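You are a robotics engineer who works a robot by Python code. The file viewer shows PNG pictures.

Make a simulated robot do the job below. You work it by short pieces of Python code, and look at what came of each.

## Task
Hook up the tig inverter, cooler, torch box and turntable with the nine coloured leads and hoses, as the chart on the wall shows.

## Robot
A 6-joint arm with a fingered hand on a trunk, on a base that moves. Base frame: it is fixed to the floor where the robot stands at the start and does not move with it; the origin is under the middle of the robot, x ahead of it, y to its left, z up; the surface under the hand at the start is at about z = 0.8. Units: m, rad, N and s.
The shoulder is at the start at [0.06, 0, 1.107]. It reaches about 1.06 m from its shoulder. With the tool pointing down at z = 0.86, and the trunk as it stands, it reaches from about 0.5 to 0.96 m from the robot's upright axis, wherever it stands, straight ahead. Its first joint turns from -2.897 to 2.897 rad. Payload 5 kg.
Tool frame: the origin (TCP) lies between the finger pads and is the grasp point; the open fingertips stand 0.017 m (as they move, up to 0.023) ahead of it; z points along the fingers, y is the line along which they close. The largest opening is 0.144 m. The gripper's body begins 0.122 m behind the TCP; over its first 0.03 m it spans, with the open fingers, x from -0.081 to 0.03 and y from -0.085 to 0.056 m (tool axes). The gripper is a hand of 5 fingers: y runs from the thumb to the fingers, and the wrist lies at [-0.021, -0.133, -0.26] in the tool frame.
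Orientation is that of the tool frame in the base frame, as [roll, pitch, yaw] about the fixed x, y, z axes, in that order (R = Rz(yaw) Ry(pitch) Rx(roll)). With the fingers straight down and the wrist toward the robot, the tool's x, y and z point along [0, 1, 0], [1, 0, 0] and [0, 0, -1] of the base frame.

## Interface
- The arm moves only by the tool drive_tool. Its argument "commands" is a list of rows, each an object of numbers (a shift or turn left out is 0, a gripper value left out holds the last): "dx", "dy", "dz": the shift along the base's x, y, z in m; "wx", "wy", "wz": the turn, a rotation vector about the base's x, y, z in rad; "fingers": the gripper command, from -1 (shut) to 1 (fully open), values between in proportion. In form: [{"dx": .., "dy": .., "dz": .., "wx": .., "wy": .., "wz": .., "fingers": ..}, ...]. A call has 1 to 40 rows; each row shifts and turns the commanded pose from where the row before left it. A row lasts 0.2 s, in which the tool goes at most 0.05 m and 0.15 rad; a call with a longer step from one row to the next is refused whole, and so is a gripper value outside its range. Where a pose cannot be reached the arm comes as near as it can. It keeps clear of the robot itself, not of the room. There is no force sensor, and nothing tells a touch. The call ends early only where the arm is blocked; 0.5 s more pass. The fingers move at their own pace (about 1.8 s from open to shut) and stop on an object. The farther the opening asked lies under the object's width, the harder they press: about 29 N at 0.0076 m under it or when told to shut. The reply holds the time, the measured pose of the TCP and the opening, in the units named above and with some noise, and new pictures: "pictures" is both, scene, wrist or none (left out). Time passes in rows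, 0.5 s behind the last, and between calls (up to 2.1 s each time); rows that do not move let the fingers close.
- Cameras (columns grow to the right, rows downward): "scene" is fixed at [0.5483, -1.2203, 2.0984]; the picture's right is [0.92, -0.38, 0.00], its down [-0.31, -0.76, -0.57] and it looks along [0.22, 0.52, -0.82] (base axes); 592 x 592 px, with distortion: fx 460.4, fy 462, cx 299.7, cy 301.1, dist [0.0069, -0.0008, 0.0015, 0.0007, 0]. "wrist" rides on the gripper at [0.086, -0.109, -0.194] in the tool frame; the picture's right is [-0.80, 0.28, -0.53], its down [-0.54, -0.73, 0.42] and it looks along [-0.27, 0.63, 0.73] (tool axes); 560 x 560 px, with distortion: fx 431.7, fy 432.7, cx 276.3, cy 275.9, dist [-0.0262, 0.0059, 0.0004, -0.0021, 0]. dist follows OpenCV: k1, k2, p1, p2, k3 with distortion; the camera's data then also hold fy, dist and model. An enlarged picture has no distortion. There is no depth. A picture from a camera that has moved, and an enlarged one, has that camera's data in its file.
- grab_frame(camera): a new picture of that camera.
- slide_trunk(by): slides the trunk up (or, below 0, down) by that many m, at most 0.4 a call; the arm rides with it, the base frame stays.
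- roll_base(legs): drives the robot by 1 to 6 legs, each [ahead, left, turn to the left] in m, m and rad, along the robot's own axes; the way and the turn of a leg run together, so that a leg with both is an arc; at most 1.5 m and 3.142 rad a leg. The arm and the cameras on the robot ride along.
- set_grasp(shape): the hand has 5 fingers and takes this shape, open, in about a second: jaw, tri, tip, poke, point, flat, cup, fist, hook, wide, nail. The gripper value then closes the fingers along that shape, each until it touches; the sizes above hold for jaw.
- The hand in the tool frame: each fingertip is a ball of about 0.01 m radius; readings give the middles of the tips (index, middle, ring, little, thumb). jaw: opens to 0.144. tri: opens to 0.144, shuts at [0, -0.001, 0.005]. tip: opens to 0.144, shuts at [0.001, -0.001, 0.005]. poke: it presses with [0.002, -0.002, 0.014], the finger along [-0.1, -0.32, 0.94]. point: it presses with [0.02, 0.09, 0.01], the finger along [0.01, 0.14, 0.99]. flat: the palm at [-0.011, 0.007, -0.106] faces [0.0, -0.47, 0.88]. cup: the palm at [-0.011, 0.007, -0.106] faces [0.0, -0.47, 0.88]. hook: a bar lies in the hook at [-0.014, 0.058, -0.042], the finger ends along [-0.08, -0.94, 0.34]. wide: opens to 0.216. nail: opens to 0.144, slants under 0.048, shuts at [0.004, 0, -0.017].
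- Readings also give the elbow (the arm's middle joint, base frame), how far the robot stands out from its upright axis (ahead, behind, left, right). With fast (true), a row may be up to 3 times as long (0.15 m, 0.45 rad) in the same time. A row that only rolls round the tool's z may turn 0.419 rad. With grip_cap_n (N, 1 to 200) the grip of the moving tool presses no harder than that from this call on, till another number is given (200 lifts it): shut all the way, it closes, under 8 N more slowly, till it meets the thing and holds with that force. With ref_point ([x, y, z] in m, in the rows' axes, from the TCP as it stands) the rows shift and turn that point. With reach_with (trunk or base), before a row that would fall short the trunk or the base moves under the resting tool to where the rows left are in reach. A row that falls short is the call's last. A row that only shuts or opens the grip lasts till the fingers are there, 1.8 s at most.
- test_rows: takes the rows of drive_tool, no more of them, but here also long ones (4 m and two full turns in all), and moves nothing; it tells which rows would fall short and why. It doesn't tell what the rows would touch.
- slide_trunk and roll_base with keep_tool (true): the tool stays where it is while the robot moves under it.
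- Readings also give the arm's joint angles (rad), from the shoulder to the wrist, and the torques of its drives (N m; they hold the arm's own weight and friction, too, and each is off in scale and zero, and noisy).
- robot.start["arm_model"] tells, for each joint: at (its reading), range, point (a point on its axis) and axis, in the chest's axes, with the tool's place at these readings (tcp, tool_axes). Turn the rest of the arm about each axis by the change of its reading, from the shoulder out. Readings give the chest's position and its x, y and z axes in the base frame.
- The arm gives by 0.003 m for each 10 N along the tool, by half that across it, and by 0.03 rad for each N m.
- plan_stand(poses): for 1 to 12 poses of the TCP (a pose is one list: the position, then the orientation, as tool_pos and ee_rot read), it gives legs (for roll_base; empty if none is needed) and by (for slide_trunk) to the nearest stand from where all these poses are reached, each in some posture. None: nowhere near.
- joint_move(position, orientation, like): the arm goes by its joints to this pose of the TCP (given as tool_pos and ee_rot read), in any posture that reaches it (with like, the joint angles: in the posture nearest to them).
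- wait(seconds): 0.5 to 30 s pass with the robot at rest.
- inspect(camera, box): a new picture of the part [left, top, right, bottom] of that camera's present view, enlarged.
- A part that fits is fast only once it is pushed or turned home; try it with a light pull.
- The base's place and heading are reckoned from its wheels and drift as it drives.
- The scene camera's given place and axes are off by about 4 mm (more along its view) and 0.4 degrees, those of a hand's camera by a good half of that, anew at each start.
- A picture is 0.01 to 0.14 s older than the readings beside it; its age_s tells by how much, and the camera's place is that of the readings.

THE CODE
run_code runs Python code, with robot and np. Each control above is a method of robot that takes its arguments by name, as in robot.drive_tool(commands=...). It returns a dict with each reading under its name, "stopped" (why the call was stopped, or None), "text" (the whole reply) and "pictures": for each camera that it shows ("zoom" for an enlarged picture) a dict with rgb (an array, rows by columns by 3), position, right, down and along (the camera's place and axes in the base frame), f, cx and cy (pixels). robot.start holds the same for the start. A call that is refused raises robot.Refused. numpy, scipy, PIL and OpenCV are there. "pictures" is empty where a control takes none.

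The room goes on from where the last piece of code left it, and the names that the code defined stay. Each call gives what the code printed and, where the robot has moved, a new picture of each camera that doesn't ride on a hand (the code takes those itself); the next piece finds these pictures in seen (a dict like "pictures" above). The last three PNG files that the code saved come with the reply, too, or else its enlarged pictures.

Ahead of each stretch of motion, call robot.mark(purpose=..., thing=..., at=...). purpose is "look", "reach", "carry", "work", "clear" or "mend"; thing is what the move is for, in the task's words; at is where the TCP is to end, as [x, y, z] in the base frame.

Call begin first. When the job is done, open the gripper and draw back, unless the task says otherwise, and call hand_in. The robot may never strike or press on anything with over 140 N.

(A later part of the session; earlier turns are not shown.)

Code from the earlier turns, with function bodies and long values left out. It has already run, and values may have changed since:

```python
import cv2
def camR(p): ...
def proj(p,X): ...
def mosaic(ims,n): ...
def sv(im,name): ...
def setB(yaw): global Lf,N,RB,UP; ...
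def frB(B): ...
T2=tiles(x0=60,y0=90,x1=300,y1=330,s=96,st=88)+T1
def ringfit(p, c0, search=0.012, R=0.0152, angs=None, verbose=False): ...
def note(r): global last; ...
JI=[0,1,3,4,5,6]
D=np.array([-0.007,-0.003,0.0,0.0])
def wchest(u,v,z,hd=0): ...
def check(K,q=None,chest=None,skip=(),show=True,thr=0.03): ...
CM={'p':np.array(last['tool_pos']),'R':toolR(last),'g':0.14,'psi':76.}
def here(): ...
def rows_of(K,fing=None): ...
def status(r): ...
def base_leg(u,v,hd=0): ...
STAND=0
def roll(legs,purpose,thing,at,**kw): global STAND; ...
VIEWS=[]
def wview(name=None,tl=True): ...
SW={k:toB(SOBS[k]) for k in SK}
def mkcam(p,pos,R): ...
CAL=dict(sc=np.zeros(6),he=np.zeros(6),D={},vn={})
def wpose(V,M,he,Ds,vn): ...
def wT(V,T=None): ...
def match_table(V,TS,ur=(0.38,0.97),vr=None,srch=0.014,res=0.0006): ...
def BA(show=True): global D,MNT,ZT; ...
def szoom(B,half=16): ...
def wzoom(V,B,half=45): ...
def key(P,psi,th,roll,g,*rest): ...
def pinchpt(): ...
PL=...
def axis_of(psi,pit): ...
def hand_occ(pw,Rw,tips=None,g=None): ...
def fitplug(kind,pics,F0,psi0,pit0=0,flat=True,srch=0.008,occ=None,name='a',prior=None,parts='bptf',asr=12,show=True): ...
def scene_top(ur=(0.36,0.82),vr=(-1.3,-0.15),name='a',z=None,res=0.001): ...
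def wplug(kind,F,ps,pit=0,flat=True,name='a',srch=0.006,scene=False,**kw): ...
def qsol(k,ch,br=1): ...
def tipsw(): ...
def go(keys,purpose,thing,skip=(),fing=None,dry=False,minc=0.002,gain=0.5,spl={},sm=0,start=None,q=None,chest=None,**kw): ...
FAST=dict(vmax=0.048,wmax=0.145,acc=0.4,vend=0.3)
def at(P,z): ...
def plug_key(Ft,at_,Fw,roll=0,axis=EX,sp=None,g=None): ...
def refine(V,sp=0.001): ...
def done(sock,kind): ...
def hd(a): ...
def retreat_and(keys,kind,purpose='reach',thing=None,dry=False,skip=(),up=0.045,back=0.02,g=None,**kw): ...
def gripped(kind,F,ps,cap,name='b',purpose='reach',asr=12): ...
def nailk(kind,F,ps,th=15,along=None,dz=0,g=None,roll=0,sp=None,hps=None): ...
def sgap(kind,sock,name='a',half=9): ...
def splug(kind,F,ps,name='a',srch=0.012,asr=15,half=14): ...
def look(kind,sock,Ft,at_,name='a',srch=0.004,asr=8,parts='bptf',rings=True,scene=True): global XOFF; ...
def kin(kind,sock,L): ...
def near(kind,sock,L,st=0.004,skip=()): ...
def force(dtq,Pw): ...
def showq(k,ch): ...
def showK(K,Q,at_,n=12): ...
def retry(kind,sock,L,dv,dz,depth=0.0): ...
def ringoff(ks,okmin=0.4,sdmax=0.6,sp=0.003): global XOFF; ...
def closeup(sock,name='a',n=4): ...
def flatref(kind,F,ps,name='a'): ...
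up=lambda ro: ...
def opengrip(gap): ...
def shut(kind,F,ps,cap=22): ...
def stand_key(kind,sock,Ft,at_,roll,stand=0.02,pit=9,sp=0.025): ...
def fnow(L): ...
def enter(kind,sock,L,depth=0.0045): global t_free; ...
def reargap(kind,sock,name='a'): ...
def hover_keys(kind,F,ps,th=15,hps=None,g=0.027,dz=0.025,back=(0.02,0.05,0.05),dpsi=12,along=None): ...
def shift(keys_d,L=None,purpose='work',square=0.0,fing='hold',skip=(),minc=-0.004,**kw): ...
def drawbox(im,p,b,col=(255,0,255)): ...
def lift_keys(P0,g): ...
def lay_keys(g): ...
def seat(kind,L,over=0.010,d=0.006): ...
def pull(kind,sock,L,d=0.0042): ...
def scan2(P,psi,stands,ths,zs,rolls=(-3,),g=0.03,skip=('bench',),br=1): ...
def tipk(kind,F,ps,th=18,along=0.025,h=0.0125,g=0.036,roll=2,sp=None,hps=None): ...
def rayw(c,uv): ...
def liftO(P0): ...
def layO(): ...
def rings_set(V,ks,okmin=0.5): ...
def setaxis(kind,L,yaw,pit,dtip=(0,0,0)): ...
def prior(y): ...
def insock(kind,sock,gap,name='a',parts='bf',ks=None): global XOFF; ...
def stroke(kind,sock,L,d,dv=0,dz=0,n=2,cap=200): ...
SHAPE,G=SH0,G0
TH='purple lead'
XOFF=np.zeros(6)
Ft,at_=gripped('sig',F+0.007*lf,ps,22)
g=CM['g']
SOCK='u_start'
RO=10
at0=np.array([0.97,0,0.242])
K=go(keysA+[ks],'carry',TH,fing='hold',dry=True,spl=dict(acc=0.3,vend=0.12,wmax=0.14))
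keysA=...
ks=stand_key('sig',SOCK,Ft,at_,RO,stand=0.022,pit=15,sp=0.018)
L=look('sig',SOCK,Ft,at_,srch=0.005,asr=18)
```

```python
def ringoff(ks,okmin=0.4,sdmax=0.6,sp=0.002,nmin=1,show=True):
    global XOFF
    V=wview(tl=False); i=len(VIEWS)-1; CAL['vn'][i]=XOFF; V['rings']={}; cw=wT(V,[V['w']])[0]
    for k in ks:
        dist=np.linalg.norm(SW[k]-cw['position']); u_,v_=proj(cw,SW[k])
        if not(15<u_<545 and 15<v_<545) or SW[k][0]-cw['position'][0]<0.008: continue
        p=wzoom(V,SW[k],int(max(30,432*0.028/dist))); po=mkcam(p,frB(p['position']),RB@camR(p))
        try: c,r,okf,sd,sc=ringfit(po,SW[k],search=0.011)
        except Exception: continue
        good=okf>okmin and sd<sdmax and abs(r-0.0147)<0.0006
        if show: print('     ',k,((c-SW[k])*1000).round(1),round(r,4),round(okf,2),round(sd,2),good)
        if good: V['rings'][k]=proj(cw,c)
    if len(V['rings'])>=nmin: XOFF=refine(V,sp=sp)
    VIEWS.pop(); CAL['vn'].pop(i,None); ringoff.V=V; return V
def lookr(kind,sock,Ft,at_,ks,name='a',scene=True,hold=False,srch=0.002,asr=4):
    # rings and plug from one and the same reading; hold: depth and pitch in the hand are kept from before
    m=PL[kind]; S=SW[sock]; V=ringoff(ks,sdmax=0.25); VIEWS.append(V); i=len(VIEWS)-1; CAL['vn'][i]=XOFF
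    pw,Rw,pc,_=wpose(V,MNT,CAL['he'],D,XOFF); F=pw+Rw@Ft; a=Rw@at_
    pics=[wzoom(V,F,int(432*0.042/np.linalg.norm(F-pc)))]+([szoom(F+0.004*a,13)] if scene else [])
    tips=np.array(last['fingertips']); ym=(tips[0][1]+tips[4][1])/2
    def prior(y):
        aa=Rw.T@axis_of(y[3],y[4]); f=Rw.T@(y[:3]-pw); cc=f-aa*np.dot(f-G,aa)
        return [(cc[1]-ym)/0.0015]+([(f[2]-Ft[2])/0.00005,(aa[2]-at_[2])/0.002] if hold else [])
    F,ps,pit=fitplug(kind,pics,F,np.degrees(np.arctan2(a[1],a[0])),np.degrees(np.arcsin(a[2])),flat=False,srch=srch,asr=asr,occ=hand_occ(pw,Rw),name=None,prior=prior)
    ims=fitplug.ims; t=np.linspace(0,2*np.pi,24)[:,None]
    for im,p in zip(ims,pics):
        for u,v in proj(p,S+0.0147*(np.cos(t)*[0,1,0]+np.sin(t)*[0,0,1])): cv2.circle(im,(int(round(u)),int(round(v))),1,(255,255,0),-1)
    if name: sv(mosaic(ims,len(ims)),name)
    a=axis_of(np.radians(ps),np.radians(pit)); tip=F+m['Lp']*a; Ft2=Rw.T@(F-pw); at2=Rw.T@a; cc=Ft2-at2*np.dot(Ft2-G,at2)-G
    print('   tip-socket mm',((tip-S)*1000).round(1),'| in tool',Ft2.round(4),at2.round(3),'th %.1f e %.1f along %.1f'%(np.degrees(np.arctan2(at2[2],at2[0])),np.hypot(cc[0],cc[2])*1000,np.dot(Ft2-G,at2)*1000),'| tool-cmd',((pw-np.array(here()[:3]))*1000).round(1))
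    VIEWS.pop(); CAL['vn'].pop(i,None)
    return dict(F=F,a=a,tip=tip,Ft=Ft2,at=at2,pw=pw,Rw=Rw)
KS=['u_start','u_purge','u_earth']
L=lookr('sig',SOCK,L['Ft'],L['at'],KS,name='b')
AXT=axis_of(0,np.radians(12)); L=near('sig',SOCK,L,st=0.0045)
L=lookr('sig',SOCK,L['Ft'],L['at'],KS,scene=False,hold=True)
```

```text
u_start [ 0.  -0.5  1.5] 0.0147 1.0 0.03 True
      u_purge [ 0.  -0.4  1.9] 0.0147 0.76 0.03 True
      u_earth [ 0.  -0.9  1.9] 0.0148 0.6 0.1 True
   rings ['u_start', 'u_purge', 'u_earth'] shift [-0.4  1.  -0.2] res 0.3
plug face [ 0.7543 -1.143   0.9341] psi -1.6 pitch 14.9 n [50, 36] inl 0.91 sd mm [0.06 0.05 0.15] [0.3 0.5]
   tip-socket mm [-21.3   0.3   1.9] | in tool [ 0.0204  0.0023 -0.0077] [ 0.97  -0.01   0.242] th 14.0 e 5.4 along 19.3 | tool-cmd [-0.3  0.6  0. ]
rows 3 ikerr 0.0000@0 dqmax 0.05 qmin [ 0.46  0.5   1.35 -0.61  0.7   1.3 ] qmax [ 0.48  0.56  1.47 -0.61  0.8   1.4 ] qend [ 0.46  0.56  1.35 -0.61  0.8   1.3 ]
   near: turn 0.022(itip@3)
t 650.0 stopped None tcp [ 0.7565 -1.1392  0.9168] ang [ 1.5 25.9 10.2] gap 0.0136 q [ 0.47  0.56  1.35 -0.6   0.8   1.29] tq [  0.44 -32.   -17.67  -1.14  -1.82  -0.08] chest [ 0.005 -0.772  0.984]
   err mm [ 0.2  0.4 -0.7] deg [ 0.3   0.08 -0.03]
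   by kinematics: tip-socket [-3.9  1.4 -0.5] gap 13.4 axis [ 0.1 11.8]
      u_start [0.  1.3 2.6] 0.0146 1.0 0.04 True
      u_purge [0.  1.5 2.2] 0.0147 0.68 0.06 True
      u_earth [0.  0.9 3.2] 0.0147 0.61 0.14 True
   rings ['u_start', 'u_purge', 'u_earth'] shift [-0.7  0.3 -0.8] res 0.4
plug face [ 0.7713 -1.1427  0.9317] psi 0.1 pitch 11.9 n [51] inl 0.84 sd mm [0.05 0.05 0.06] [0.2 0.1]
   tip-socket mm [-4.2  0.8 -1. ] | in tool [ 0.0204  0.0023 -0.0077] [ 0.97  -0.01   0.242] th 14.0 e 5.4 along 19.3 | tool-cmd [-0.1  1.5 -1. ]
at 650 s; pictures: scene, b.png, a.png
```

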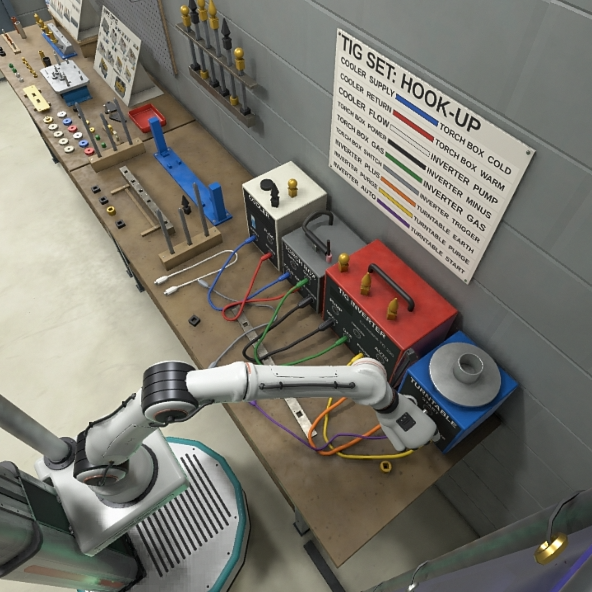

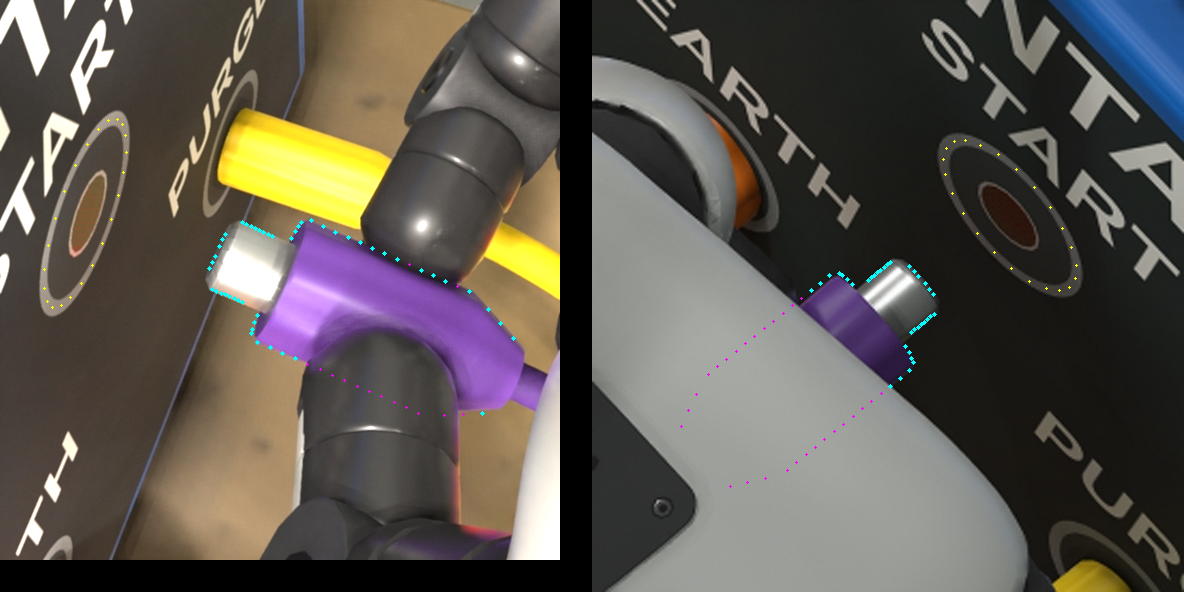

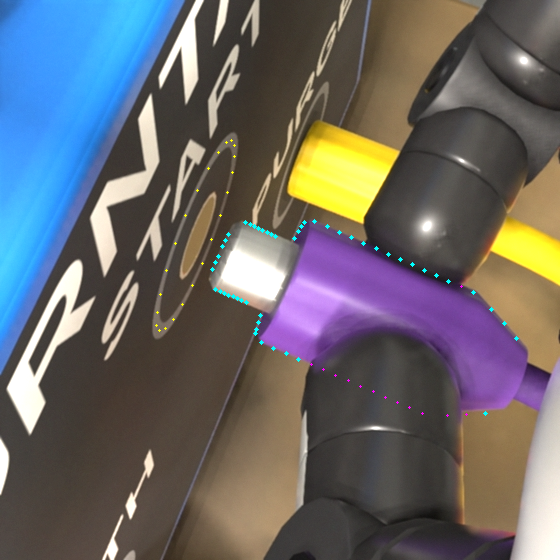

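```python
t_free=np.array(last['joint torques'])[JI]; e=SW[SOCK]-L['tip']; AXT=axis_of(0,np.radians(7))
shift([([0.001,e[1],e[2]],0.004),([e[0]+0.003,e[1],e[2]+0.0003],0.003)],L,square=1.0); print('   force',fnow(L)); L=kin('sig',SOCK,L)
V=wview(tl=False); i=len(VIEWS)-1; CAL['vn'][i]=XOFF; a=wzoom(V,SW[SOCK]-[0.012,0,0],70); VIEWS.pop(); CAL['vn'].pop(i,None); sv(np.array(a['rgb']),'a')
```

```text
rows 9 ikerr 0.0000@0 dqmax 0.02 qmin [ 0.45  0.56  1.21 -0.66  0.8   1.21] qmax [ 0.46  0.63  1.35 -0.61  0.98  1.3 ] qend [ 0.45  0.63  1.21 -0.66  0.98  1.21]
   near: turn 0.015(itip@9)
t 652.1 stopped None tcp [ 0.7615 -1.1406  0.9208] ang [ 0.6 21.1 10. ] gap 0.0131 q [ 0.45  0.63  1.21 -0.66  0.98  1.2 ] tq [ -0.3  -33.2  -19.39  -1.23  -2.23   0.1 ] chest [ 0.004 -0.772  0.984]
   err mm [-0.6 -0.2 -0.1] deg [ 0.08 -0.09 -0.09]
   force [-1.5  0.3 -1.8]
   by kinematics: tip-socket [ 1.3 -1.3  0. ] gap 8.3 axis [-0.   7.1]
at 652 s; pictures: scene, a.png
```

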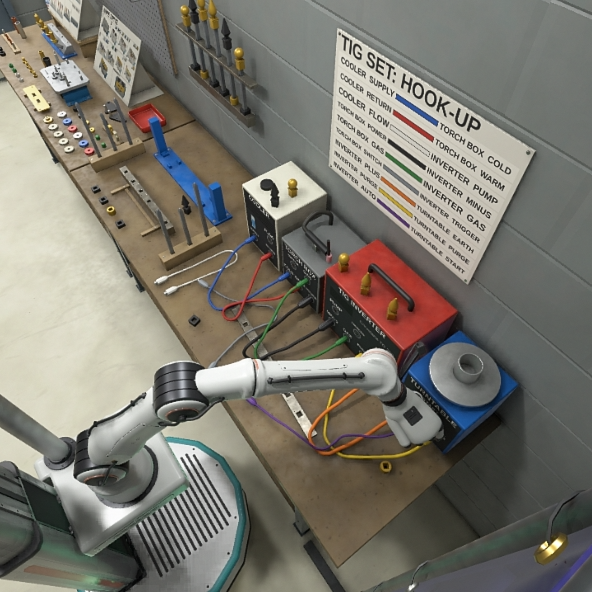

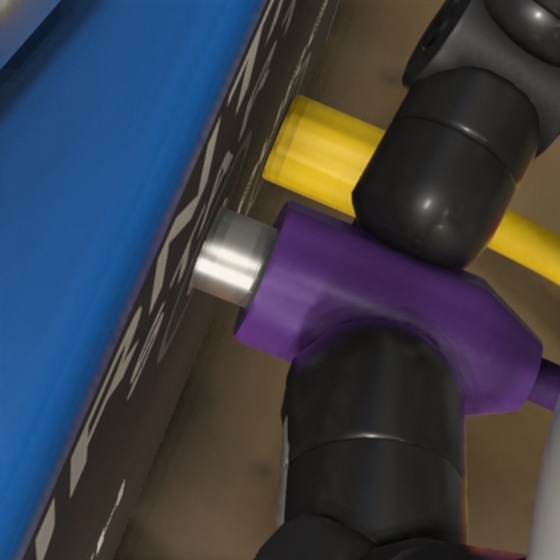

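```python
AXT=axis_of(0,np.radians(1.5))
shift([([0.003,0.0008,0.0002],0.003)],L,square=1.0); f=fnow(L); print('   force',f); L=kin('sig',SOCK,L)
if L['tip'][0]-SW[SOCK][0]>0.0028:
    L=stroke('sig',SOCK,L,SW[SOCK][0]-L['F'][0]+0.008,0.0003,0.0003,cap=24); L=pull('sig',SOCK,L,d=0.005); tipsw(); reargap('sig',SOCK,'a')
```

```text
rows 12 ikerr 0.0000@0 dqmax 0.02 qmin [ 0.43  0.63  1.05 -0.73  0.98  1.09] qmax [ 0.45  0.71  1.21 -0.66  1.18  1.21] qend [ 0.43  0.71  1.05 -0.73  1.18  1.09]
   near: turn 0.012(ttip@12)
t 654.8 stopped None tcp [ 0.7631 -1.1398  0.9227] ang [-0.3 15.3  9.9] gap 0.0131 q [ 0.43  0.71  1.05 -0.73  1.18  1.09] tq [ -2.61 -34.29 -18.75  -0.81  -2.62   0.21] chest [ 0.004 -0.772  0.984]
   err mm [-0.6 -0.2 -1.1] deg [-0.04  0.02  0.01]
   force [-4.1 -1.1 -1.7]
   by kinematics: tip-socket [ 4.5 -0.7  0.2] gap 5.2 axis [0.2 1.4]
rows 0 ikerr 0.0000@0 dqmax 0.00 qmin [ 0.42  0.75  0.97 -0.74  1.22  1.07] qmax [ 0.42  0.75  0.97 -0.74  1.22  1.07] qend [ 0.42  0.75  0.97 -0.74  1.22  1.07]
   near: turn -0.002(ttip@0)
t 655.7 stopped None tcp [ 0.7719 -1.1403  0.9242] ang [-0.6 15.3 10.2] gap 0.0128 q [ 0.42  0.75  0.98 -0.74  1.22  1.08] tq [ -5.11 -34.28 -21.55  -0.35  -4.4    0.57] chest [ 0.003 -0.771  0.984]
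   err mm [-5.1 -1.   0.1] deg [ 0.23  0.01 -0.26]
   tips world [array([ 0.7711, -1.1609,  0.938 ]), array([ 0.7692, -1.1298,  0.9448])] [0.004, 0.0178, -0.0168] [0.0022, -0.014, -0.0185]
   force [-14.1   0.7  -1.4]
   by kinematics: tip-socket [14.  -0.6  1.4] gap -4.3 axis [-0.2  1.5]
rows 3 ikerr 0.0000@0 dqmax 0.02 qmin [ 0.42  0.73  0.96 -0.74  1.2   1.07] qmax [ 0.42  0.76  1.02 -0.73  1.23  1.08] qend [ 0.42  0.73  1.02 -0.73  1.2   1.08]
   near: turn -0.002(ttip@0)
t 656.8 stopped None tcp [ 0.7703 -1.1384  0.9235] ang [-0.1 15.4 10. ] gap 0.0124 q [ 0.43  0.73  1.02 -0.73  1.2   1.08] tq [  1.57 -33.23 -15.66  -1.79   0.    -0.5 ] chest [ 0.006 -0.771  0.984]
   err mm [ 3.4  0.9 -0.6] deg [ 0.07 -0.04  0.21]
   force [10.7 -2.8 -2.2]
   by kinematics: tip-socket [12.1  1.3  1. ] gap -2.4 axis [0.2 1.5]
   tips world [array([ 0.7696, -1.1589,  0.9374]), array([ 0.7681, -1.1276,  0.9435])] [0.004, 0.0178, -0.0168] [0.0026, -0.0141, -0.0178]
at 657 s; pictures: scene, a.png
```

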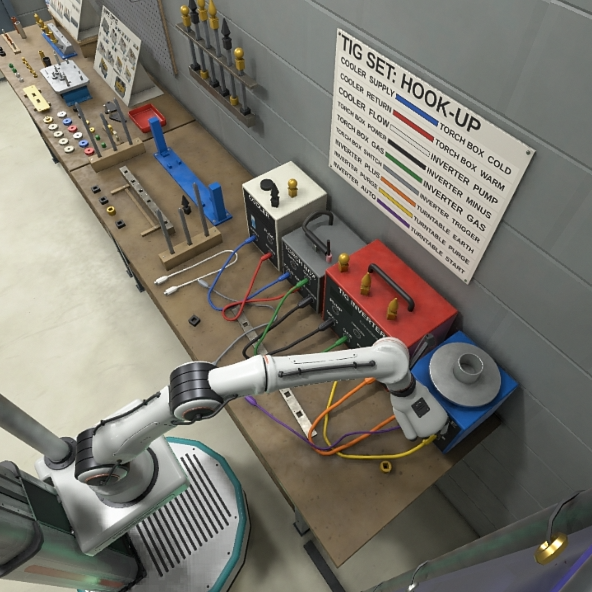

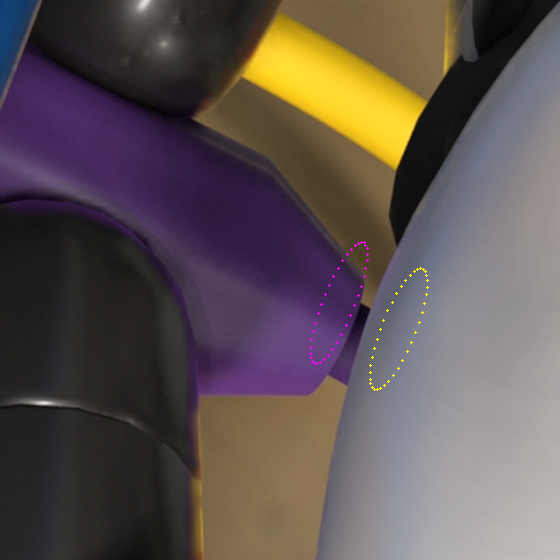

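```python
done(SOCK,'sig'); T=scene_top((0.3,0.9),(-1.35,-0.2),'b')
F,ps=splug('sig',[0.435,-0.785],90,'a',half=12); GF=splug('sig',[0.392,-0.642],200,None,half=10)
scan2(at(F-0.018*hd(ps),0.0145),ps,[(0.005,v_,0) for v_ in (-0.772,-0.68,-0.6,-0.52)],(14,),(0.984,),g=0.027)
for v_ in (-0.68,-0.6,-0.55):
  for ro in (9,32):
    ch=wchest(0.005,v_,0.984); k=np.array(plug_key(L['Ft'],L['at'],SW['i_auto']+[0.006,0,0],ro,g=0.019)[:7]); q=qsol(k,ch); print(v_,ro,None if q is None else q.round(2))
print('grey'); scan2(at(GF[0]-0.018*hd(GF[1]),0.0145),GF[1],[(0.005,v_,0) for v_ in (-0.6,-0.5,-0.4,-0.3,-0.2)],(14,),(0.984,),g=0.027)
```

```text
plug face [ 0.4432 -0.7804  0.8098] psi 100.8 pitch -0.0 n [40] inl 1.00 sd mm [0.1  0.15 0.2 ] [0.3 0.2]
plug face [ 0.4035 -0.6359  0.8098] psi 212.1 pitch 0.0 n [27] inl 1.00 sd mm [0.11 0.17 0.2 ] [0.3 0.2]
   (0.005, -0.772) 0.984 psi 101 th 14 ro -3 [ 0.48 -0.09  2.58  1.13  0.7  -1.89] flat 0.033(rPIP)
   (0.005, -0.68) 0.984 psi 101 th 14 ro -3 [ 0.72  0.05  2.43  0.94  0.87 -1.99] flat 0.033(rPIP)
   (0.005, -0.6) 0.984 psi 101 th 14 ro -3 [ 0.87  0.18  2.26  0.79  0.99 -2.04] flat 0.033(rPIP)
   (0.005, -0.52) 0.984 psi 101 th 14 ro -3 [ 0.99  0.32  2.06  0.66  1.11 -2.06] flat 0.033(rPIP)
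-0.68 9 [ 0.28  0.64  1.16 -0.83  1.23  1.25]
-0.68 32 [ 0.43  0.78  0.89 -0.45  1.49  0.86]
-0.6 9 [ 0.39  0.74  1.01 -0.78  1.24  1.1 ]
-0.6 32 [ 0.53  0.99  0.52 -0.51  1.69  0.67]
-0.55 9 [ 0.46  0.82  0.86 -0.75  1.27  0.99]
-0.55 32 None
grey
   (0.005, -0.6) 0.984 psi 212 th 14 ro -3 [ 0.2   0.44  1.89 -0.23  1.8  -2.97] 
   (0.005, -0.5) 0.984 psi 212 th 14 ro -3 
   (0.005, -0.4) 0.984 psi 212 th 14 ro -3 [ 0.55  0.61  1.61 -0.56  2.03  2.97] 
   (0.005, -0.3) 0.984 psi 212 th 14 ro -3 [ 0.68  0.76  1.35 -0.75  2.2   2.77] 
   (0.005, -0.2) 0.984 psi 212 th 14 ro -3 [ 0.79  0.97  0.97 -1.04  2.5   2.46]
at 657 s; pictures: b.png, a.png
```

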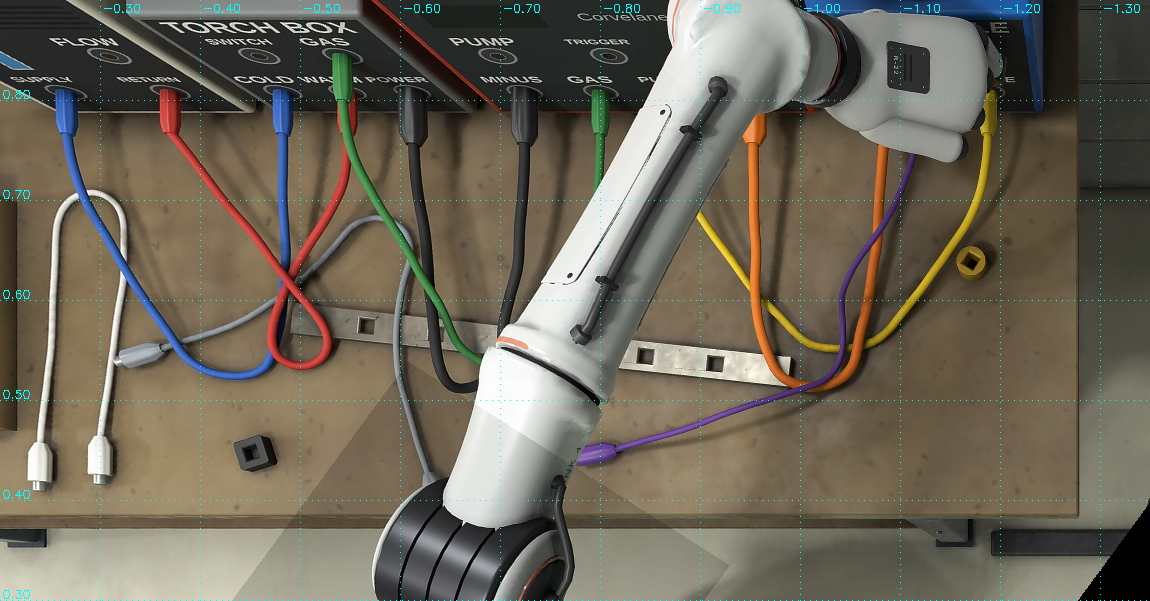

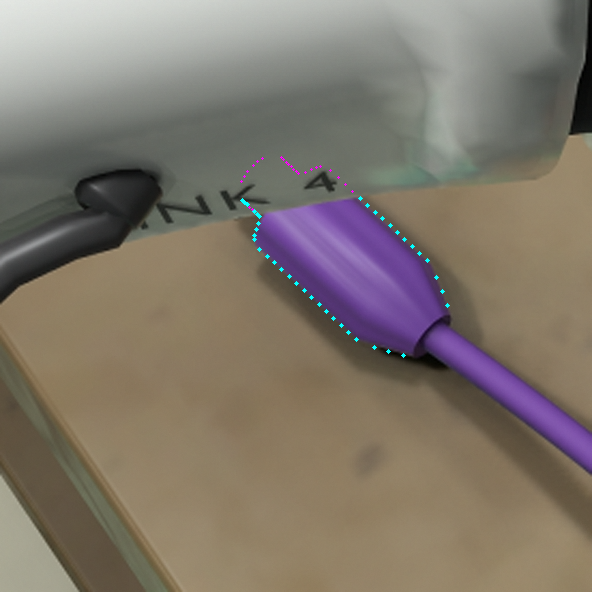

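```python
g=0.029; dv=0.172; Pp=at(F-0.018*hd(ps),0.0145)
keys=[key([0.67,-1.12,1.0],14,8,8,g),key([0.57,-1.06,0.985],52,2,2,g),key([0.49,-1.0,0.93],86,8,-2,g),key(Pp+[0,-dv,0.06],ps,14,-3,g)]
K=retreat_and(keys,'sig',up=0.035,back=0.022,g=g,dry=True,**FAST); showK(K,go.Q,at0,n=20); print(robot.test_rows(commands=rows_of(np.vstack([here(),K]),None)[:40])['text'][:200])
```

```text
rows 16 ikerr 0.0000@6 dqmax 0.36 qmin [ 0.42 -0.06  1.02 -0.73  0.64 -1.91] qmax [0.88 0.72 2.22 0.66 1.22 1.09] qend [ 0.88  0.06  2.22  0.65  1.1  -1.91]
   near: turn 0.005(ttip@0)
      [ 0.77  -1.138  0.924] [-0. 15. 10.] pin [ 1.   -0.01  0.02] [ 0.42  0.72  1.02 -0.73  1.19  1.09]
      [ 0.761 -1.141  0.939] [-0. 15. 10.] pin [ 1.   -0.01  0.02] [ 0.43  0.69  1.04 -0.73  1.21  1.07]
      [ 0.744 -1.142  0.957] [ 1. 15. 10.] pin [1.   0.01 0.01] [ 0.45  0.64  1.08 -0.72  1.22  1.02]
      [ 0.714 -1.133  0.968] [ 6. 12.  9.] pin [ 0.99  0.11 -0.03] [ 0.46  0.54  1.19 -0.7   1.19  0.91]
      [ 0.68  -1.121  0.977] [13.  9.  8.] pin [ 0.97  0.23 -0.08] [ 0.47  0.44  1.33 -0.67  1.14  0.78]
      [ 0.653 -1.109  0.98 ] [20.  7.  7.] pin [ 0.93  0.36 -0.12] [ 0.48  0.34  1.45 -0.63  1.06  0.66]
      [ 0.632 -1.097  0.977] [28.  6.  6.] pin [ 0.87  0.48 -0.14] [ 0.49  0.26  1.57 -0.57  0.96  0.54]
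      [ 0.611 -1.086  0.974] [36.  5.  5.] pin [ 0.79  0.59 -0.16] [ 0.51  0.19  1.68 -0.49  0.87  0.39]
      [ 0.591 -1.074  0.969] [44.  4.  3.] pin [ 0.71  0.68 -0.18] [ 0.53  0.12  1.78 -0.38  0.78  0.21]
      [ 0.571 -1.061  0.963] [51.  3.  2.] pin [ 0.61  0.77 -0.18] [ 0.56  0.05  1.88 -0.21  0.69 -0.02]
      [ 0.551 -1.048  0.954] [59.  4.  1.] pin [ 0.5   0.85 -0.18] [ 0.6  -0.01  1.97  0.01  0.64 -0.33]
      [ 0.533 -1.034  0.942] [67.  5.  0.] pin [ 0.38  0.91 -0.16] [ 0.65 -0.04  2.05  0.25  0.65 -0.69]
      [ 0.515 -1.02   0.93 ] [75.  6. -1.] pin [ 0.25  0.96 -0.14] [ 0.71 -0.06  2.11  0.46  0.71 -1.04]
      [ 0.497 -1.005  0.915] [83.  8. -2.] pin [ 0.12  0.99 -0.11] [ 0.76 -0.06  2.16  0.59  0.81 -1.35]
      [ 0.477 -0.99   0.894] [91. 10. -2.] pin [-0.01  1.   -0.07] [ 0.82 -0.03  2.19  0.65  0.93 -1.61]
      [ 0.458 -0.976  0.87 ] [97. 13. -3.] pin [-0.12  0.99 -0.03] [ 0.86  0.02  2.21  0.66  1.04 -1.81]
      [ 0.447 -0.969  0.857] [101.  14.  -3.] pin [-0.19  0.98 -0.  ] [ 0.88  0.06  2.22  0.65  1.1  -1.91]
      [ 0.447 -0.969  0.857] [101.  14.  -3.] pin [-0.19  0.98 -0.  ] [ 0.88  0.06  2.22  0.65  1.1  -1.91]
every row is in reach
fingertips at the last pose, as now bent (base frame): [[0.675, -0.839, 0.875], [0.666, -0.878, 0.934], [0.674, -0.902, 0.938], [0.679, -0.919, 0.941], [0.646, -0.853, 0.874]]
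at 657 s; pictures: scene
```

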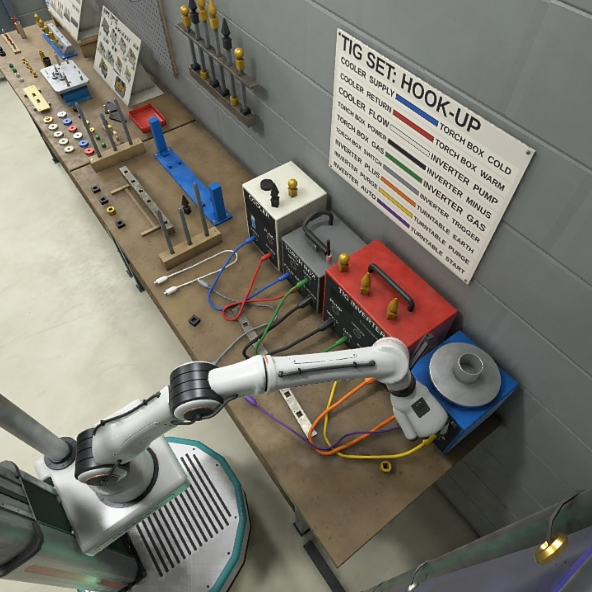

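```python
retreat_and(keys,'sig',up=0.035,back=0.022,g=g,**FAST)
roll([base_leg(0.005,-0.598,0)],'reach',TH,np.array(here()[:3])+[0,dv,0]); XOFF=np.zeros(6)
D[1]+=0.002; CAL['D'][STAND]=D.copy()
V=wview('b'); match_table(V,T2,srch=0.012,vr=(-1.28,-0.4)); rings_set(V,['i_pump','i_trigger','i_auto','t_switch']); BA(); status(last)
sgap('sig','u_start','a')
```

```text
rows 16 ikerr 0.0000@6 dqmax 0.36 qmin [ 0.42 -0.06  1.02 -0.73  0.64 -1.91] qmax [0.88 0.72 2.22 0.66 1.22 1.09] qend [ 0.88  0.06  2.22  0.65  1.1  -1.91]
   near: turn 0.005(ttip@0)
t 657.9 stopped None tcp [ 0.7714 -1.138   0.9235] ang [-0.3 15.3 10.2] gap 0.0287 q [ 0.42  0.73  1.01 -0.73  1.2   1.08] tq [ -0.11 -33.68 -17.89  -1.45  -1.53  -0.07] chest [ 0.004 -0.771  0.983]
   err mm [1.1 0.3 0. ] deg [0.23 0.01 0.02]
rows 16 ikerr 0.0000@6 dqmax 0.36 qmin [ 0.42 -0.06  1.   -0.73  0.65 -1.9 ] qmax [0.88 0.73 2.21 0.66 1.22 1.08] qend [ 0.88  0.06  2.21  0.65  1.1  -1.9 ]
   near: turn 0.004(ttip@0)
t 662.2 stopped None tcp [ 0.4455 -0.9679  0.8565] ang [100.7  14.   -3. ] gap 0.031 q [ 0.88  0.06  2.22  0.65  1.09 -1.9 ] tq [ -0.23 -16.04 -13.99   2.02   1.38  -0.02] chest [ 0.005 -0.772  0.985]
   err mm [-1.7  0.7 -0.4] deg [ 0.01 -0.03 -0.14]
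t 663.9 stopped None tcp [ 0.4449 -0.7935  0.857 ] ang [100.8  13.9  -3. ] gap 0.031 q [ 0.88  0.06  2.22  0.65  1.09 -1.9 ] tq [ -0.01 -15.98 -13.83   1.91   1.35   0.  ] chest [ 0.003 -0.599  0.984]
[0.1399, -0.5931, 0.249]
matches 13 13 median [-0.3  1.7]
   i_pump [ 0.  -1.8  0.1] 0.0148 1.0 0.02 True
   i_trigger [ 0.  -1.8  0.1] 0.0148 1.0 0.02 True
rms 0.46 views 20 scene [ 13.3   7.8 -10.6   0.6   2.5   0.5] 
he [ 1.1  2.1  0.3  1.5 -3.3  0.5] +- [0.6 0.3 1.1 0.6 0.5 1. ] D [-9.  -9.6  0.  -0.7] rows 0.8598 0.9347 ZT 0.8001 +- 0.0012 span 0.8837
t 663.9 stopped None tcp [ 0.4446 -0.7941  0.857 ] ang [100.9  13.9  -3. ] gap 0.031 q [ 0.88  0.06  2.22  0.65  1.09 -1.9 ] tq [ -0.01 -15.98 -13.83   1.91   1.35   0.  ] chest [ 0.002 -0.6    0.984]
   scene gap u_start 1.5 mm
at 664 s; pictures: scene, b.png, a.png
```

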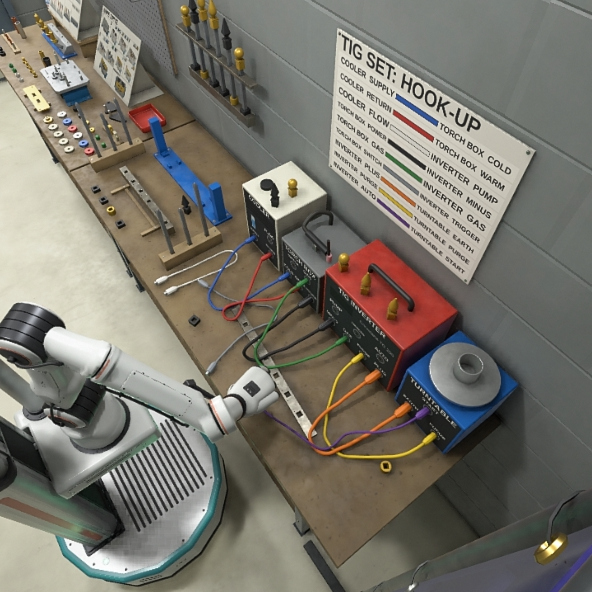

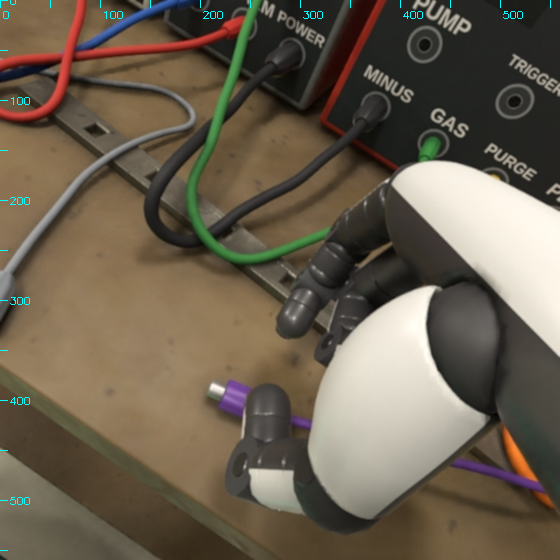

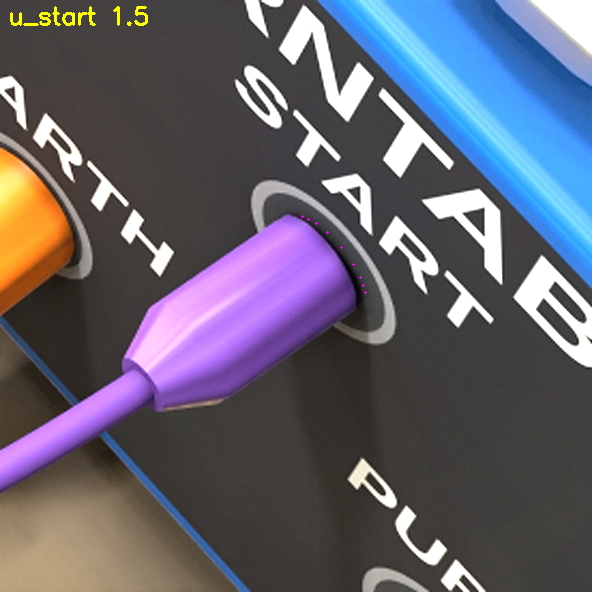

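```python
o=wplug('sig',F,ps,name='a',srch=0.005,parts='bpf'); VIEWS.pop(); F,ps=o[0],o[1]; CM['g']=0.029
k=nailk('sig',F,ps,th=14,along=0.0185,dz=0.003,roll=-3,sp=0.008,g=0.029); k[:2]=np.array(k[:2])+0.001*hd(ps-90)[:2]; k1=list(k); k1[2]+=0.022; k1[7]=0.018
t0=np.array(last['joint torques'])[JI]
go([k1,k],'reach',TH,skip=['bench'],gain=0.2,minc=-0.002,spl=dict(acc=0.3,vend=0.1)); tipsw(); print('   touch',force(np.array(last['joint torques'])[JI]-t0,pinchpt())[0])
Ft,at_=gripped('sig',F,ps,22)
SOCK='i_auto'; RO=9; g=CM['g']; P=pinchpt()
via=[key(P+[0.004,-0.003,0.04],97,12,-2,g,0.025),key([0.52,-0.84,0.94],66,5,0,g),key([0.62,-0.91,0.975],26,14,5,g),key([0.69,-0.95,0.96],6,25,8,g,0.03)]
ks=stand_key('sig',SOCK,Ft,at_,RO,stand=0.02,pit=14,sp=0.018)
K=go(via+[ks],'carry',TH,fing='hold',skip=['bench'],spl=dict(acc=0.35,vend=0.15,wmax=0.145),dry=True); showK(K,go.Q,at_,n=12)
```

```text
plug face [ 0.4425 -0.7801  0.8097] psi 101.1 pitch 0.0 n [39] inl 0.79 sd mm [0.11 0.06 0.2 ] [0.3 0.2]
   in tool: face [ 0.0022 -0.0022  0.0489] axis [ 0.971 -0.004  0.24 ] pinch pt [-0.0155 -0.0022  0.0629] along 0.0152 tool [ 0.4449 -0.7937  0.8567]
rows 6 ikerr 0.0000@0 dqmax 0.04 qmin [ 0.87  0.05  2.23  0.65  0.99 -2.04] qmax [ 0.87  0.19  2.25  0.79  1.09 -1.9 ] qend [ 0.87  0.19  2.25  0.79  0.99 -2.04]
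   near: 
t 665.5 stopped None tcp [ 0.4488 -0.7977  0.7963] ang [100.8  14.2  -2.9] gap 0.031 q [ 0.87  0.19  2.24  0.79  0.99 -2.04] tq [  0.15 -18.63 -12.41   1.71   1.51  -0.05] chest [ 0.002 -0.6    0.984]
   err mm [ 1.1 -1.2 -0.5] deg [ 0.15  0.11 -0.26]
   tips world [array([ 0.4727, -0.7933,  0.8137]), array([ 0.4224, -0.8046,  0.813 ])] [0.0038, 0.0251, -0.0157] [0.0027, -0.0264, -0.018]
   touch [ 3.4 -0.3 -2.6]
t 667.2 stopped None tcp [ 0.4485 -0.7975  0.7963] ang [100.9  14.   -3. ] gap 0.0116 q [ 0.87  0.19  2.25  0.79  0.99 -2.04] tq [  0.2  -18.43 -12.24   1.57   1.43  -0.01] chest [ 0.002 -0.6    0.984]
   tips [0.0043, 0.0145, -0.0158] [0.0034, -0.0181, -0.0189]
   tips world [array([ 0.4618, -0.7946,  0.8134]), array([ 0.43  , -0.8024,  0.8145])] [0.0043, 0.0145, -0.0158] [0.0034, -0.0181, -0.0189]
plug face [ 0.4411 -0.781   0.8097] psi 103.5 pitch 0.0 n [52] inl 0.92 sd mm [0.13 0.05 0.19] [0.2 0.2]
   in tool: face [ 0.0195 -0.0031 -0.0091] axis [ 0.97  -0.046  0.238] pinch pt [-0.0011 -0.0022  0.0042] along 0.0182 tool [ 0.448  -0.7967  0.7963]
rows 19 ikerr 0.0000@11 dqmax 0.37 qmin [ 0.45 -0.07  1.45 -0.67  0.56 -2.04] qmax [0.87 0.51 2.26 0.79 0.99 1.43] qend [ 0.45  0.51  1.45 -0.67  0.75  1.43]
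   near: 
      [ 0.448 -0.797  0.797] [101.  14.  -3.] pin [-0.24  0.97  0.  ] [ 0.87  0.19  2.25  0.79  0.99 -2.04]
      [ 0.449 -0.798  0.812] [99. 13. -3.] pin [-0.21  0.98 -0.01] [ 0.86  0.14  2.25  0.77  0.98 -1.97]
      [ 0.454 -0.802  0.836] [96. 12. -2.] pin [-0.15  0.99 -0.03] [ 0.85  0.07  2.26  0.74  0.95 -1.85]
      [ 0.467 -0.81   0.856] [90. 10. -2.] pin [-0.05  1.   -0.06] [ 0.81  0.01  2.26  0.74  0.85 -1.67]
      [ 0.484 -0.82   0.877] [82.  9. -1.] pin [ 0.09  0.99 -0.09] [ 0.76 -0.04  2.24  0.69  0.73 -1.41]
      [ 0.502 -0.831  0.898] [74.  7. -0.] pin [ 0.22  0.97 -0.11] [ 0.7  -0.07  2.2   0.56  0.63 -1.08]
      [ 0.52  -0.842  0.915] [66.  7.  0.] pin [ 0.36  0.93 -0.12] [ 0.64 -0.06  2.15  0.35  0.57 -0.7 ]
      [ 0.539 -0.855  0.927] [58.  7.  1.] pin [ 0.48  0.87 -0.11] [ 0.6  -0.03  2.08  0.13  0.56 -0.34]
      [ 0.559 -0.867  0.936] [50.  9.  2.] pin [ 0.6   0.8  -0.09] [ 0.57  0.01  2.   -0.05  0.58 -0.04]
      [ 0.579 -0.88   0.943] [43. 10.  3.] pin [ 0.7   0.71 -0.06] [ 0.55  0.06  1.93 -0.19  0.61  0.21]
      [ 0.598 -0.893  0.949] [35. 12.  4.] pin [ 0.79  0.61 -0.03] [ 0.54  0.12  1.85 -0.32  0.66  0.43]
      [ 0.618 -0.905  0.953] [28. 14.  5.] pin [0.86 0.51 0.01] [ 0.52  0.17  1.78 -0.4   0.7   0.62]
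      [ 0.634 -0.915  0.953] [23. 16.  6.] pin [0.9  0.43 0.04] [ 0.52  0.21  1.73 -0.44  0.72  0.75]
      [ 0.65  -0.924  0.951] [18. 18.  6.] pin [0.93 0.34 0.08] [ 0.51  0.25  1.69 -0.48  0.73  0.87]
      [ 0.667 -0.932  0.948] [13. 21.  7.] pin [0.96 0.26 0.13] [ 0.5   0.29  1.65 -0.51  0.73  1.  ]
      [ 0.684 -0.941  0.945] [ 9. 23.  8.] pin [0.97 0.18 0.17] [ 0.49  0.33  1.61 -0.55  0.73  1.13]
      [ 0.7   -0.948  0.939] [ 6. 25.  8.] pin [0.97 0.11 0.2 ] [ 0.48  0.38  1.57 -0.59  0.73  1.24]
      [ 0.716 -0.952  0.932] [ 3. 26.  9.] pin [0.97 0.07 0.22] [ 0.47  0.42  1.53 -0.62  0.73  1.32]
      [ 0.731 -0.956  0.924] [ 1. 27.  9.] pin [0.97 0.03 0.23] [ 0.46  0.47  1.48 -0.65  0.74  1.38]
      [ 0.743 -0.959  0.918] [-0. 28.  9.] pin [ 0.97 -0.    0.24] [ 0.45  0.51  1.45 -0.67  0.75  1.43]
      [ 0.743 -0.959  0.918] [-0. 28.  9.] pin [ 0.97 -0.    0.24] [ 0.45  0.51  1.45 -0.67  0.75  1.43]
at 667 s; pictures: scene, a.png, b.png
```

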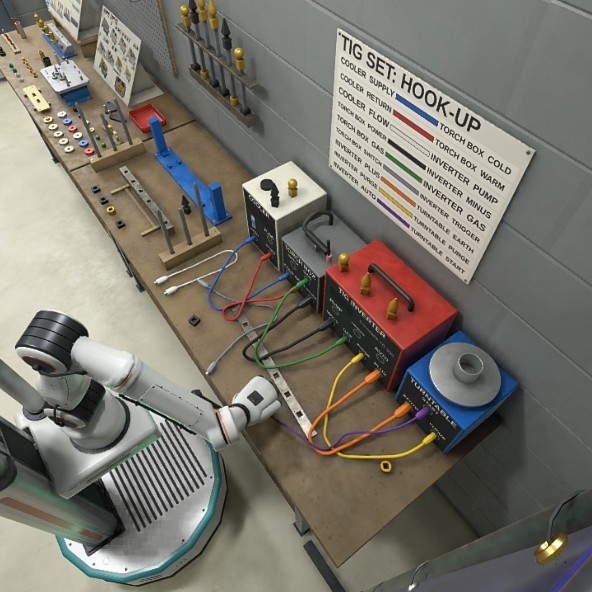

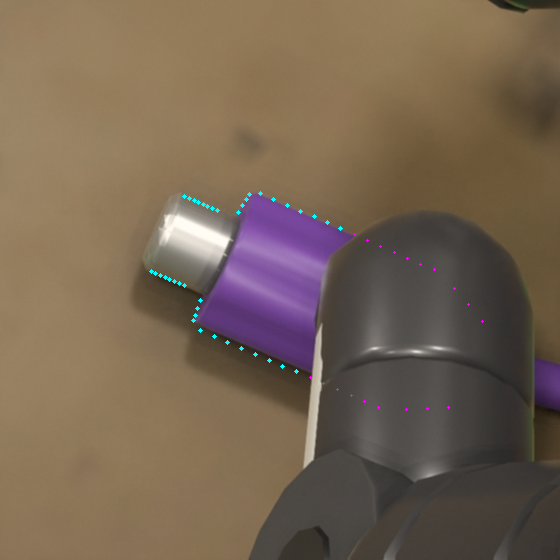

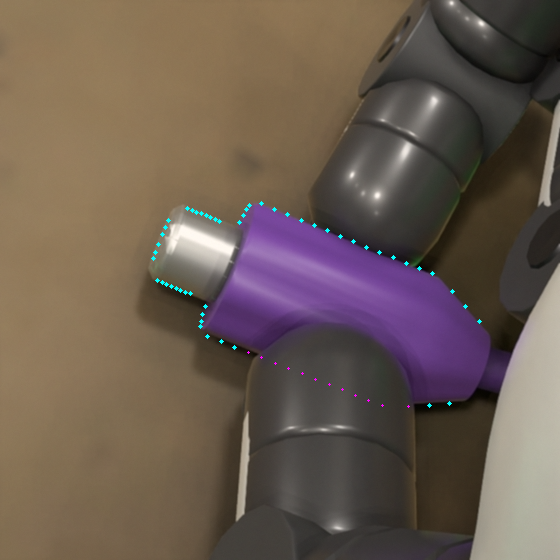

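```python
go(via+[ks],'carry',TH,fing='hold',skip=['bench'],spl=dict(acc=0.35,vend=0.15,wmax=0.145)); tipsw()
KS=['i_auto','i_trigger','i_plus','i_purge','i_pump']
L=lookr('sig',SOCK,Ft,at_,KS,name='b',srch=0.004,asr=10)
for ro in (7,9,11): print(ro,end=' '); check([np.array(plug_key(L['Ft'],L['at'],SW[SOCK]+[0.004,0,0],ro,axis=axis_of(0,np.radians(1.5)))[:7])])
```

```text
rows 19 ikerr 0.0000@11 dqmax 0.37 qmin [ 0.45 -0.07  1.45 -0.67  0.56 -2.04] qmax [0.87 0.51 2.26 0.79 0.99 1.43] qend [ 0.45  0.51  1.45 -0.67  0.75  1.43]
   near: 
t 671.5 stopped None tcp [ 0.7436 -0.9588  0.9173] ang [-0.3 27.4  9.4] gap 0.0115 q [ 0.46  0.51  1.44 -0.66  0.76  1.42] tq [  0.25 -29.99 -16.87  -1.2   -1.72  -0.07] chest [ 0.002 -0.6    0.986]
   err mm [ 1.   0.2 -0.7] deg [0.04 0.18 0.1 ]
   tips world [array([ 0.74  , -0.9757,  0.9307]), array([ 0.738 , -0.9439,  0.9384])] [0.0043, 0.0145, -0.0158] [0.0034, -0.0181, -0.0189]
      i_auto [0.  0.6 4.1] 0.0145 1.0 0.03 True
      i_plus [0.  0.8 5.9] 0.0146 0.58 0.03 True
      i_purge [ 0.  -0.6  5.8] 0.0145 0.78 0.04 True
   rings ['i_auto', 'i_plus', 'i_purge'] shift [-1.   0.8 -0.1] res 0.2
plug face [ 0.7564 -0.9583  0.934 ] psi 0.1 pitch 14.2 n [52, 27] inl 0.95 sd mm [0.06 0.04 0.13] [0.2 0.5]
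   tip-socket mm [-19.2   0.6   1.7] | in tool [ 0.0193 -0.0029 -0.0082] [ 0.972 -0.047  0.232] th 13.4 e 5.4 along 18.2 | tool-cmd [-0.   0.4 -0. ]
7 rows 0 ikerr 0.0000@0 dqmax 0.00 qmin [ 0.39  0.74  1.02 -0.83  1.22  1.17] qmax [ 0.39  0.74  1.02 -0.83  1.22  1.17] qend [ 0.39  0.74  1.02 -0.83  1.22  1.17]
   near: inv 0.002(ttip@0), F3 0.016(cam@0), turn 0.018(iPIP@0), F4 0.021(cam@0)
9 rows 0 ikerr 0.0000@0 dqmax 0.00 qmin [ 0.4   0.75  0.99 -0.79  1.24  1.13] qmax [ 0.4   0.75  0.99 -0.79  1.24  1.13] qend [ 0.4   0.75  0.99 -0.79  1.24  1.13]
   near: inv 0.002(ttip@0), F4 0.015(cam@0), turn 0.017(iPIP@0), F3 0.024(cam@0)
11 rows 0 ikerr 0.0000@0 dqmax 0.00 qmin [ 0.41  0.76  0.96 -0.75  1.27  1.09] qmax [ 0.41  0.76  0.96 -0.75  1.27  1.09] qend [ 0.41  0.76  0.96 -0.75  1.27  1.09]
   near: inv 0.002(ttip@0), F4 0.009(cam@0), turn 0.017(iPIP@0)
at 671 s; pictures: scene, b.png
```

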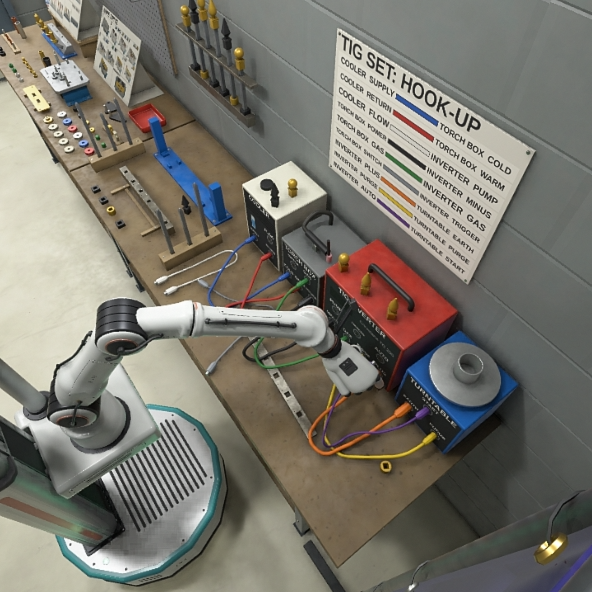

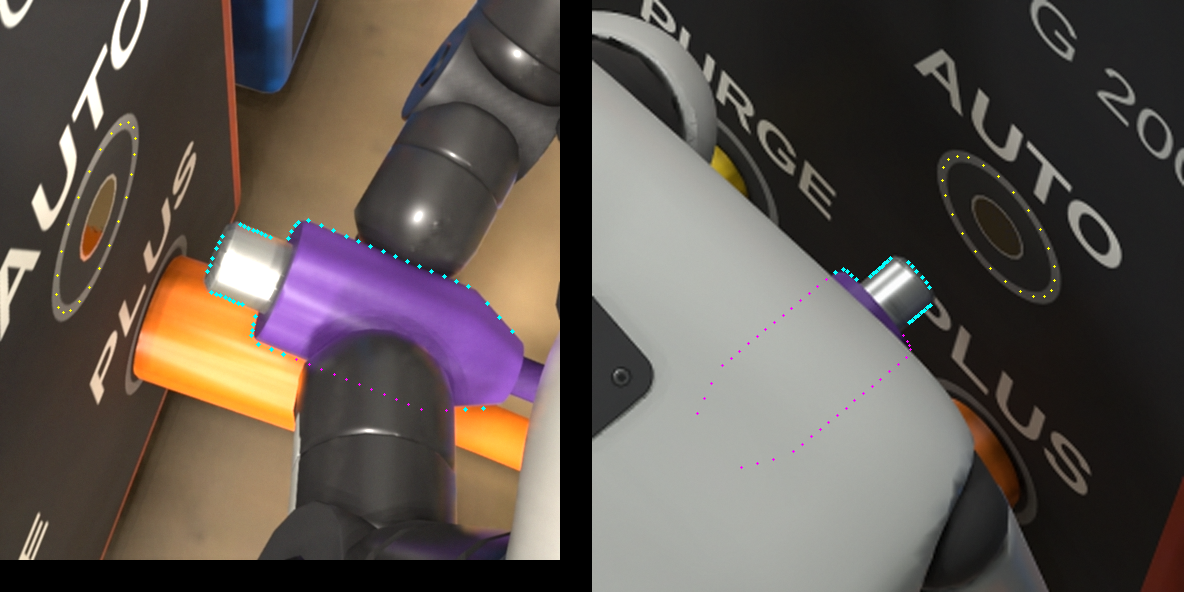

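```python
def enter_sig(L,ks,kind='sig'):
    global AXT,t_free
    AXT=axis_of(0,np.radians(12)); L=near(kind,SOCK,L,st=0.0045)
    L=lookr(kind,SOCK,L['Ft'],L['at'],ks,scene=False,hold=True)
    t_free=np.array(last['joint torques'])[JI]; e=SW[SOCK]-L['tip']; assert np.abs(e[1:]).max()<0.003
    AXT=axis_of(0,np.radians(7))
    shift([([0.001,e[1],e[2]],0.005),([e[0]+0.003,e[1],e[2]+0.0003],0.004)],L,square=1.0); f=fnow(L); print('   force',f); L=kin(kind,SOCK,L)
    V=wview(tl=False); i=len(VIEWS)-1; CAL['vn'][i]=XOFF; a=wzoom(V,SW[SOCK]-[0.012,0,0],70); VIEWS.pop(); CAL['vn'].pop(i,None); sv(np.array(a['rgb']),'b')
    return L
L=enter_sig(L,KS)
```

```text
rows 3 ikerr 0.0000@1 dqmax 0.05 qmin [ 0.44  0.51  1.34 -0.68  0.75  1.38] qmax [ 0.45  0.57  1.44 -0.67  0.85  1.43] qend [ 0.44  0.57  1.34 -0.68  0.85  1.38]
   near: inv 0.021(ttip@3)
t 673.0 stopped None tcp [ 0.7576 -0.9591  0.9172] ang [-0.7 25.6  9.6] gap 0.0104 q [ 0.44  0.56  1.34 -0.67  0.84  1.37] tq [ -0.21 -31.43 -17.82  -1.17  -1.61  -0.1 ] chest [ 0.002 -0.6    0.986]
   err mm [0.6 0.4 0.4] deg [ 0.17 -0.41 -0.02]
   by kinematics: tip-socket [-6.3  0.6  0.4] gap 15.7 axis [-0.  12.3]
      i_auto [ 0.  -2.8 -9.9] 0.0155 1.0 0.04 False
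      i_plus [ 0.   3.1 -6.2] 0.0154 0.11 0.3 False
      i_purge [  0.    0.2 -13.4] 0.0155 0.76 0.08 False
plug face [ 0.7699 -0.9581  0.9333] psi 0.5 pitch 12.5 n [52] inl 0.88 sd mm [0.05 0.05 0.06] [0.2 0.1]
   tip-socket mm [-5.7  0.8  0.7] | in tool [ 0.02   -0.0031 -0.0082] [ 0.971 -0.055  0.232] th 13.4 e 5.2 along 18.9 | tool-cmd [-1.7  1.1  0.2]
rows 9 ikerr 0.0000@8 dqmax 0.03 qmin [ 0.42  0.57  1.17 -0.73  0.85  1.26] qmax [ 0.44  0.65  1.34 -0.68  1.05  1.38] qend [ 0.42  0.65  1.17 -0.73  1.05  1.26]
   near: inv 0.012(ttip@9), turn 0.027(iPIP@9), F4 0.028(cam@9)
t 675.1 stopped None tcp [ 0.7606 -0.9614  0.9194] ang [-2.2 19.7  9.4] gap 0.0114 q [ 0.42  0.64  1.19 -0.73  1.04  1.26] tq [ -4.25 -32.74 -20.09  -0.6   -3.42   0.36] chest [ 0.001 -0.599  0.985]
   err mm [-3.4 -1.4  0.6] deg [ 0.08 -0.02 -0.03]
   force [-10.1  -0.   -0.2]
   by kinematics: tip-socket [-0.2 -1.2 -0.3] gap 9.8 axis [-0.1  6.6]
at 675 s; pictures: scene, a.png, b.png
```

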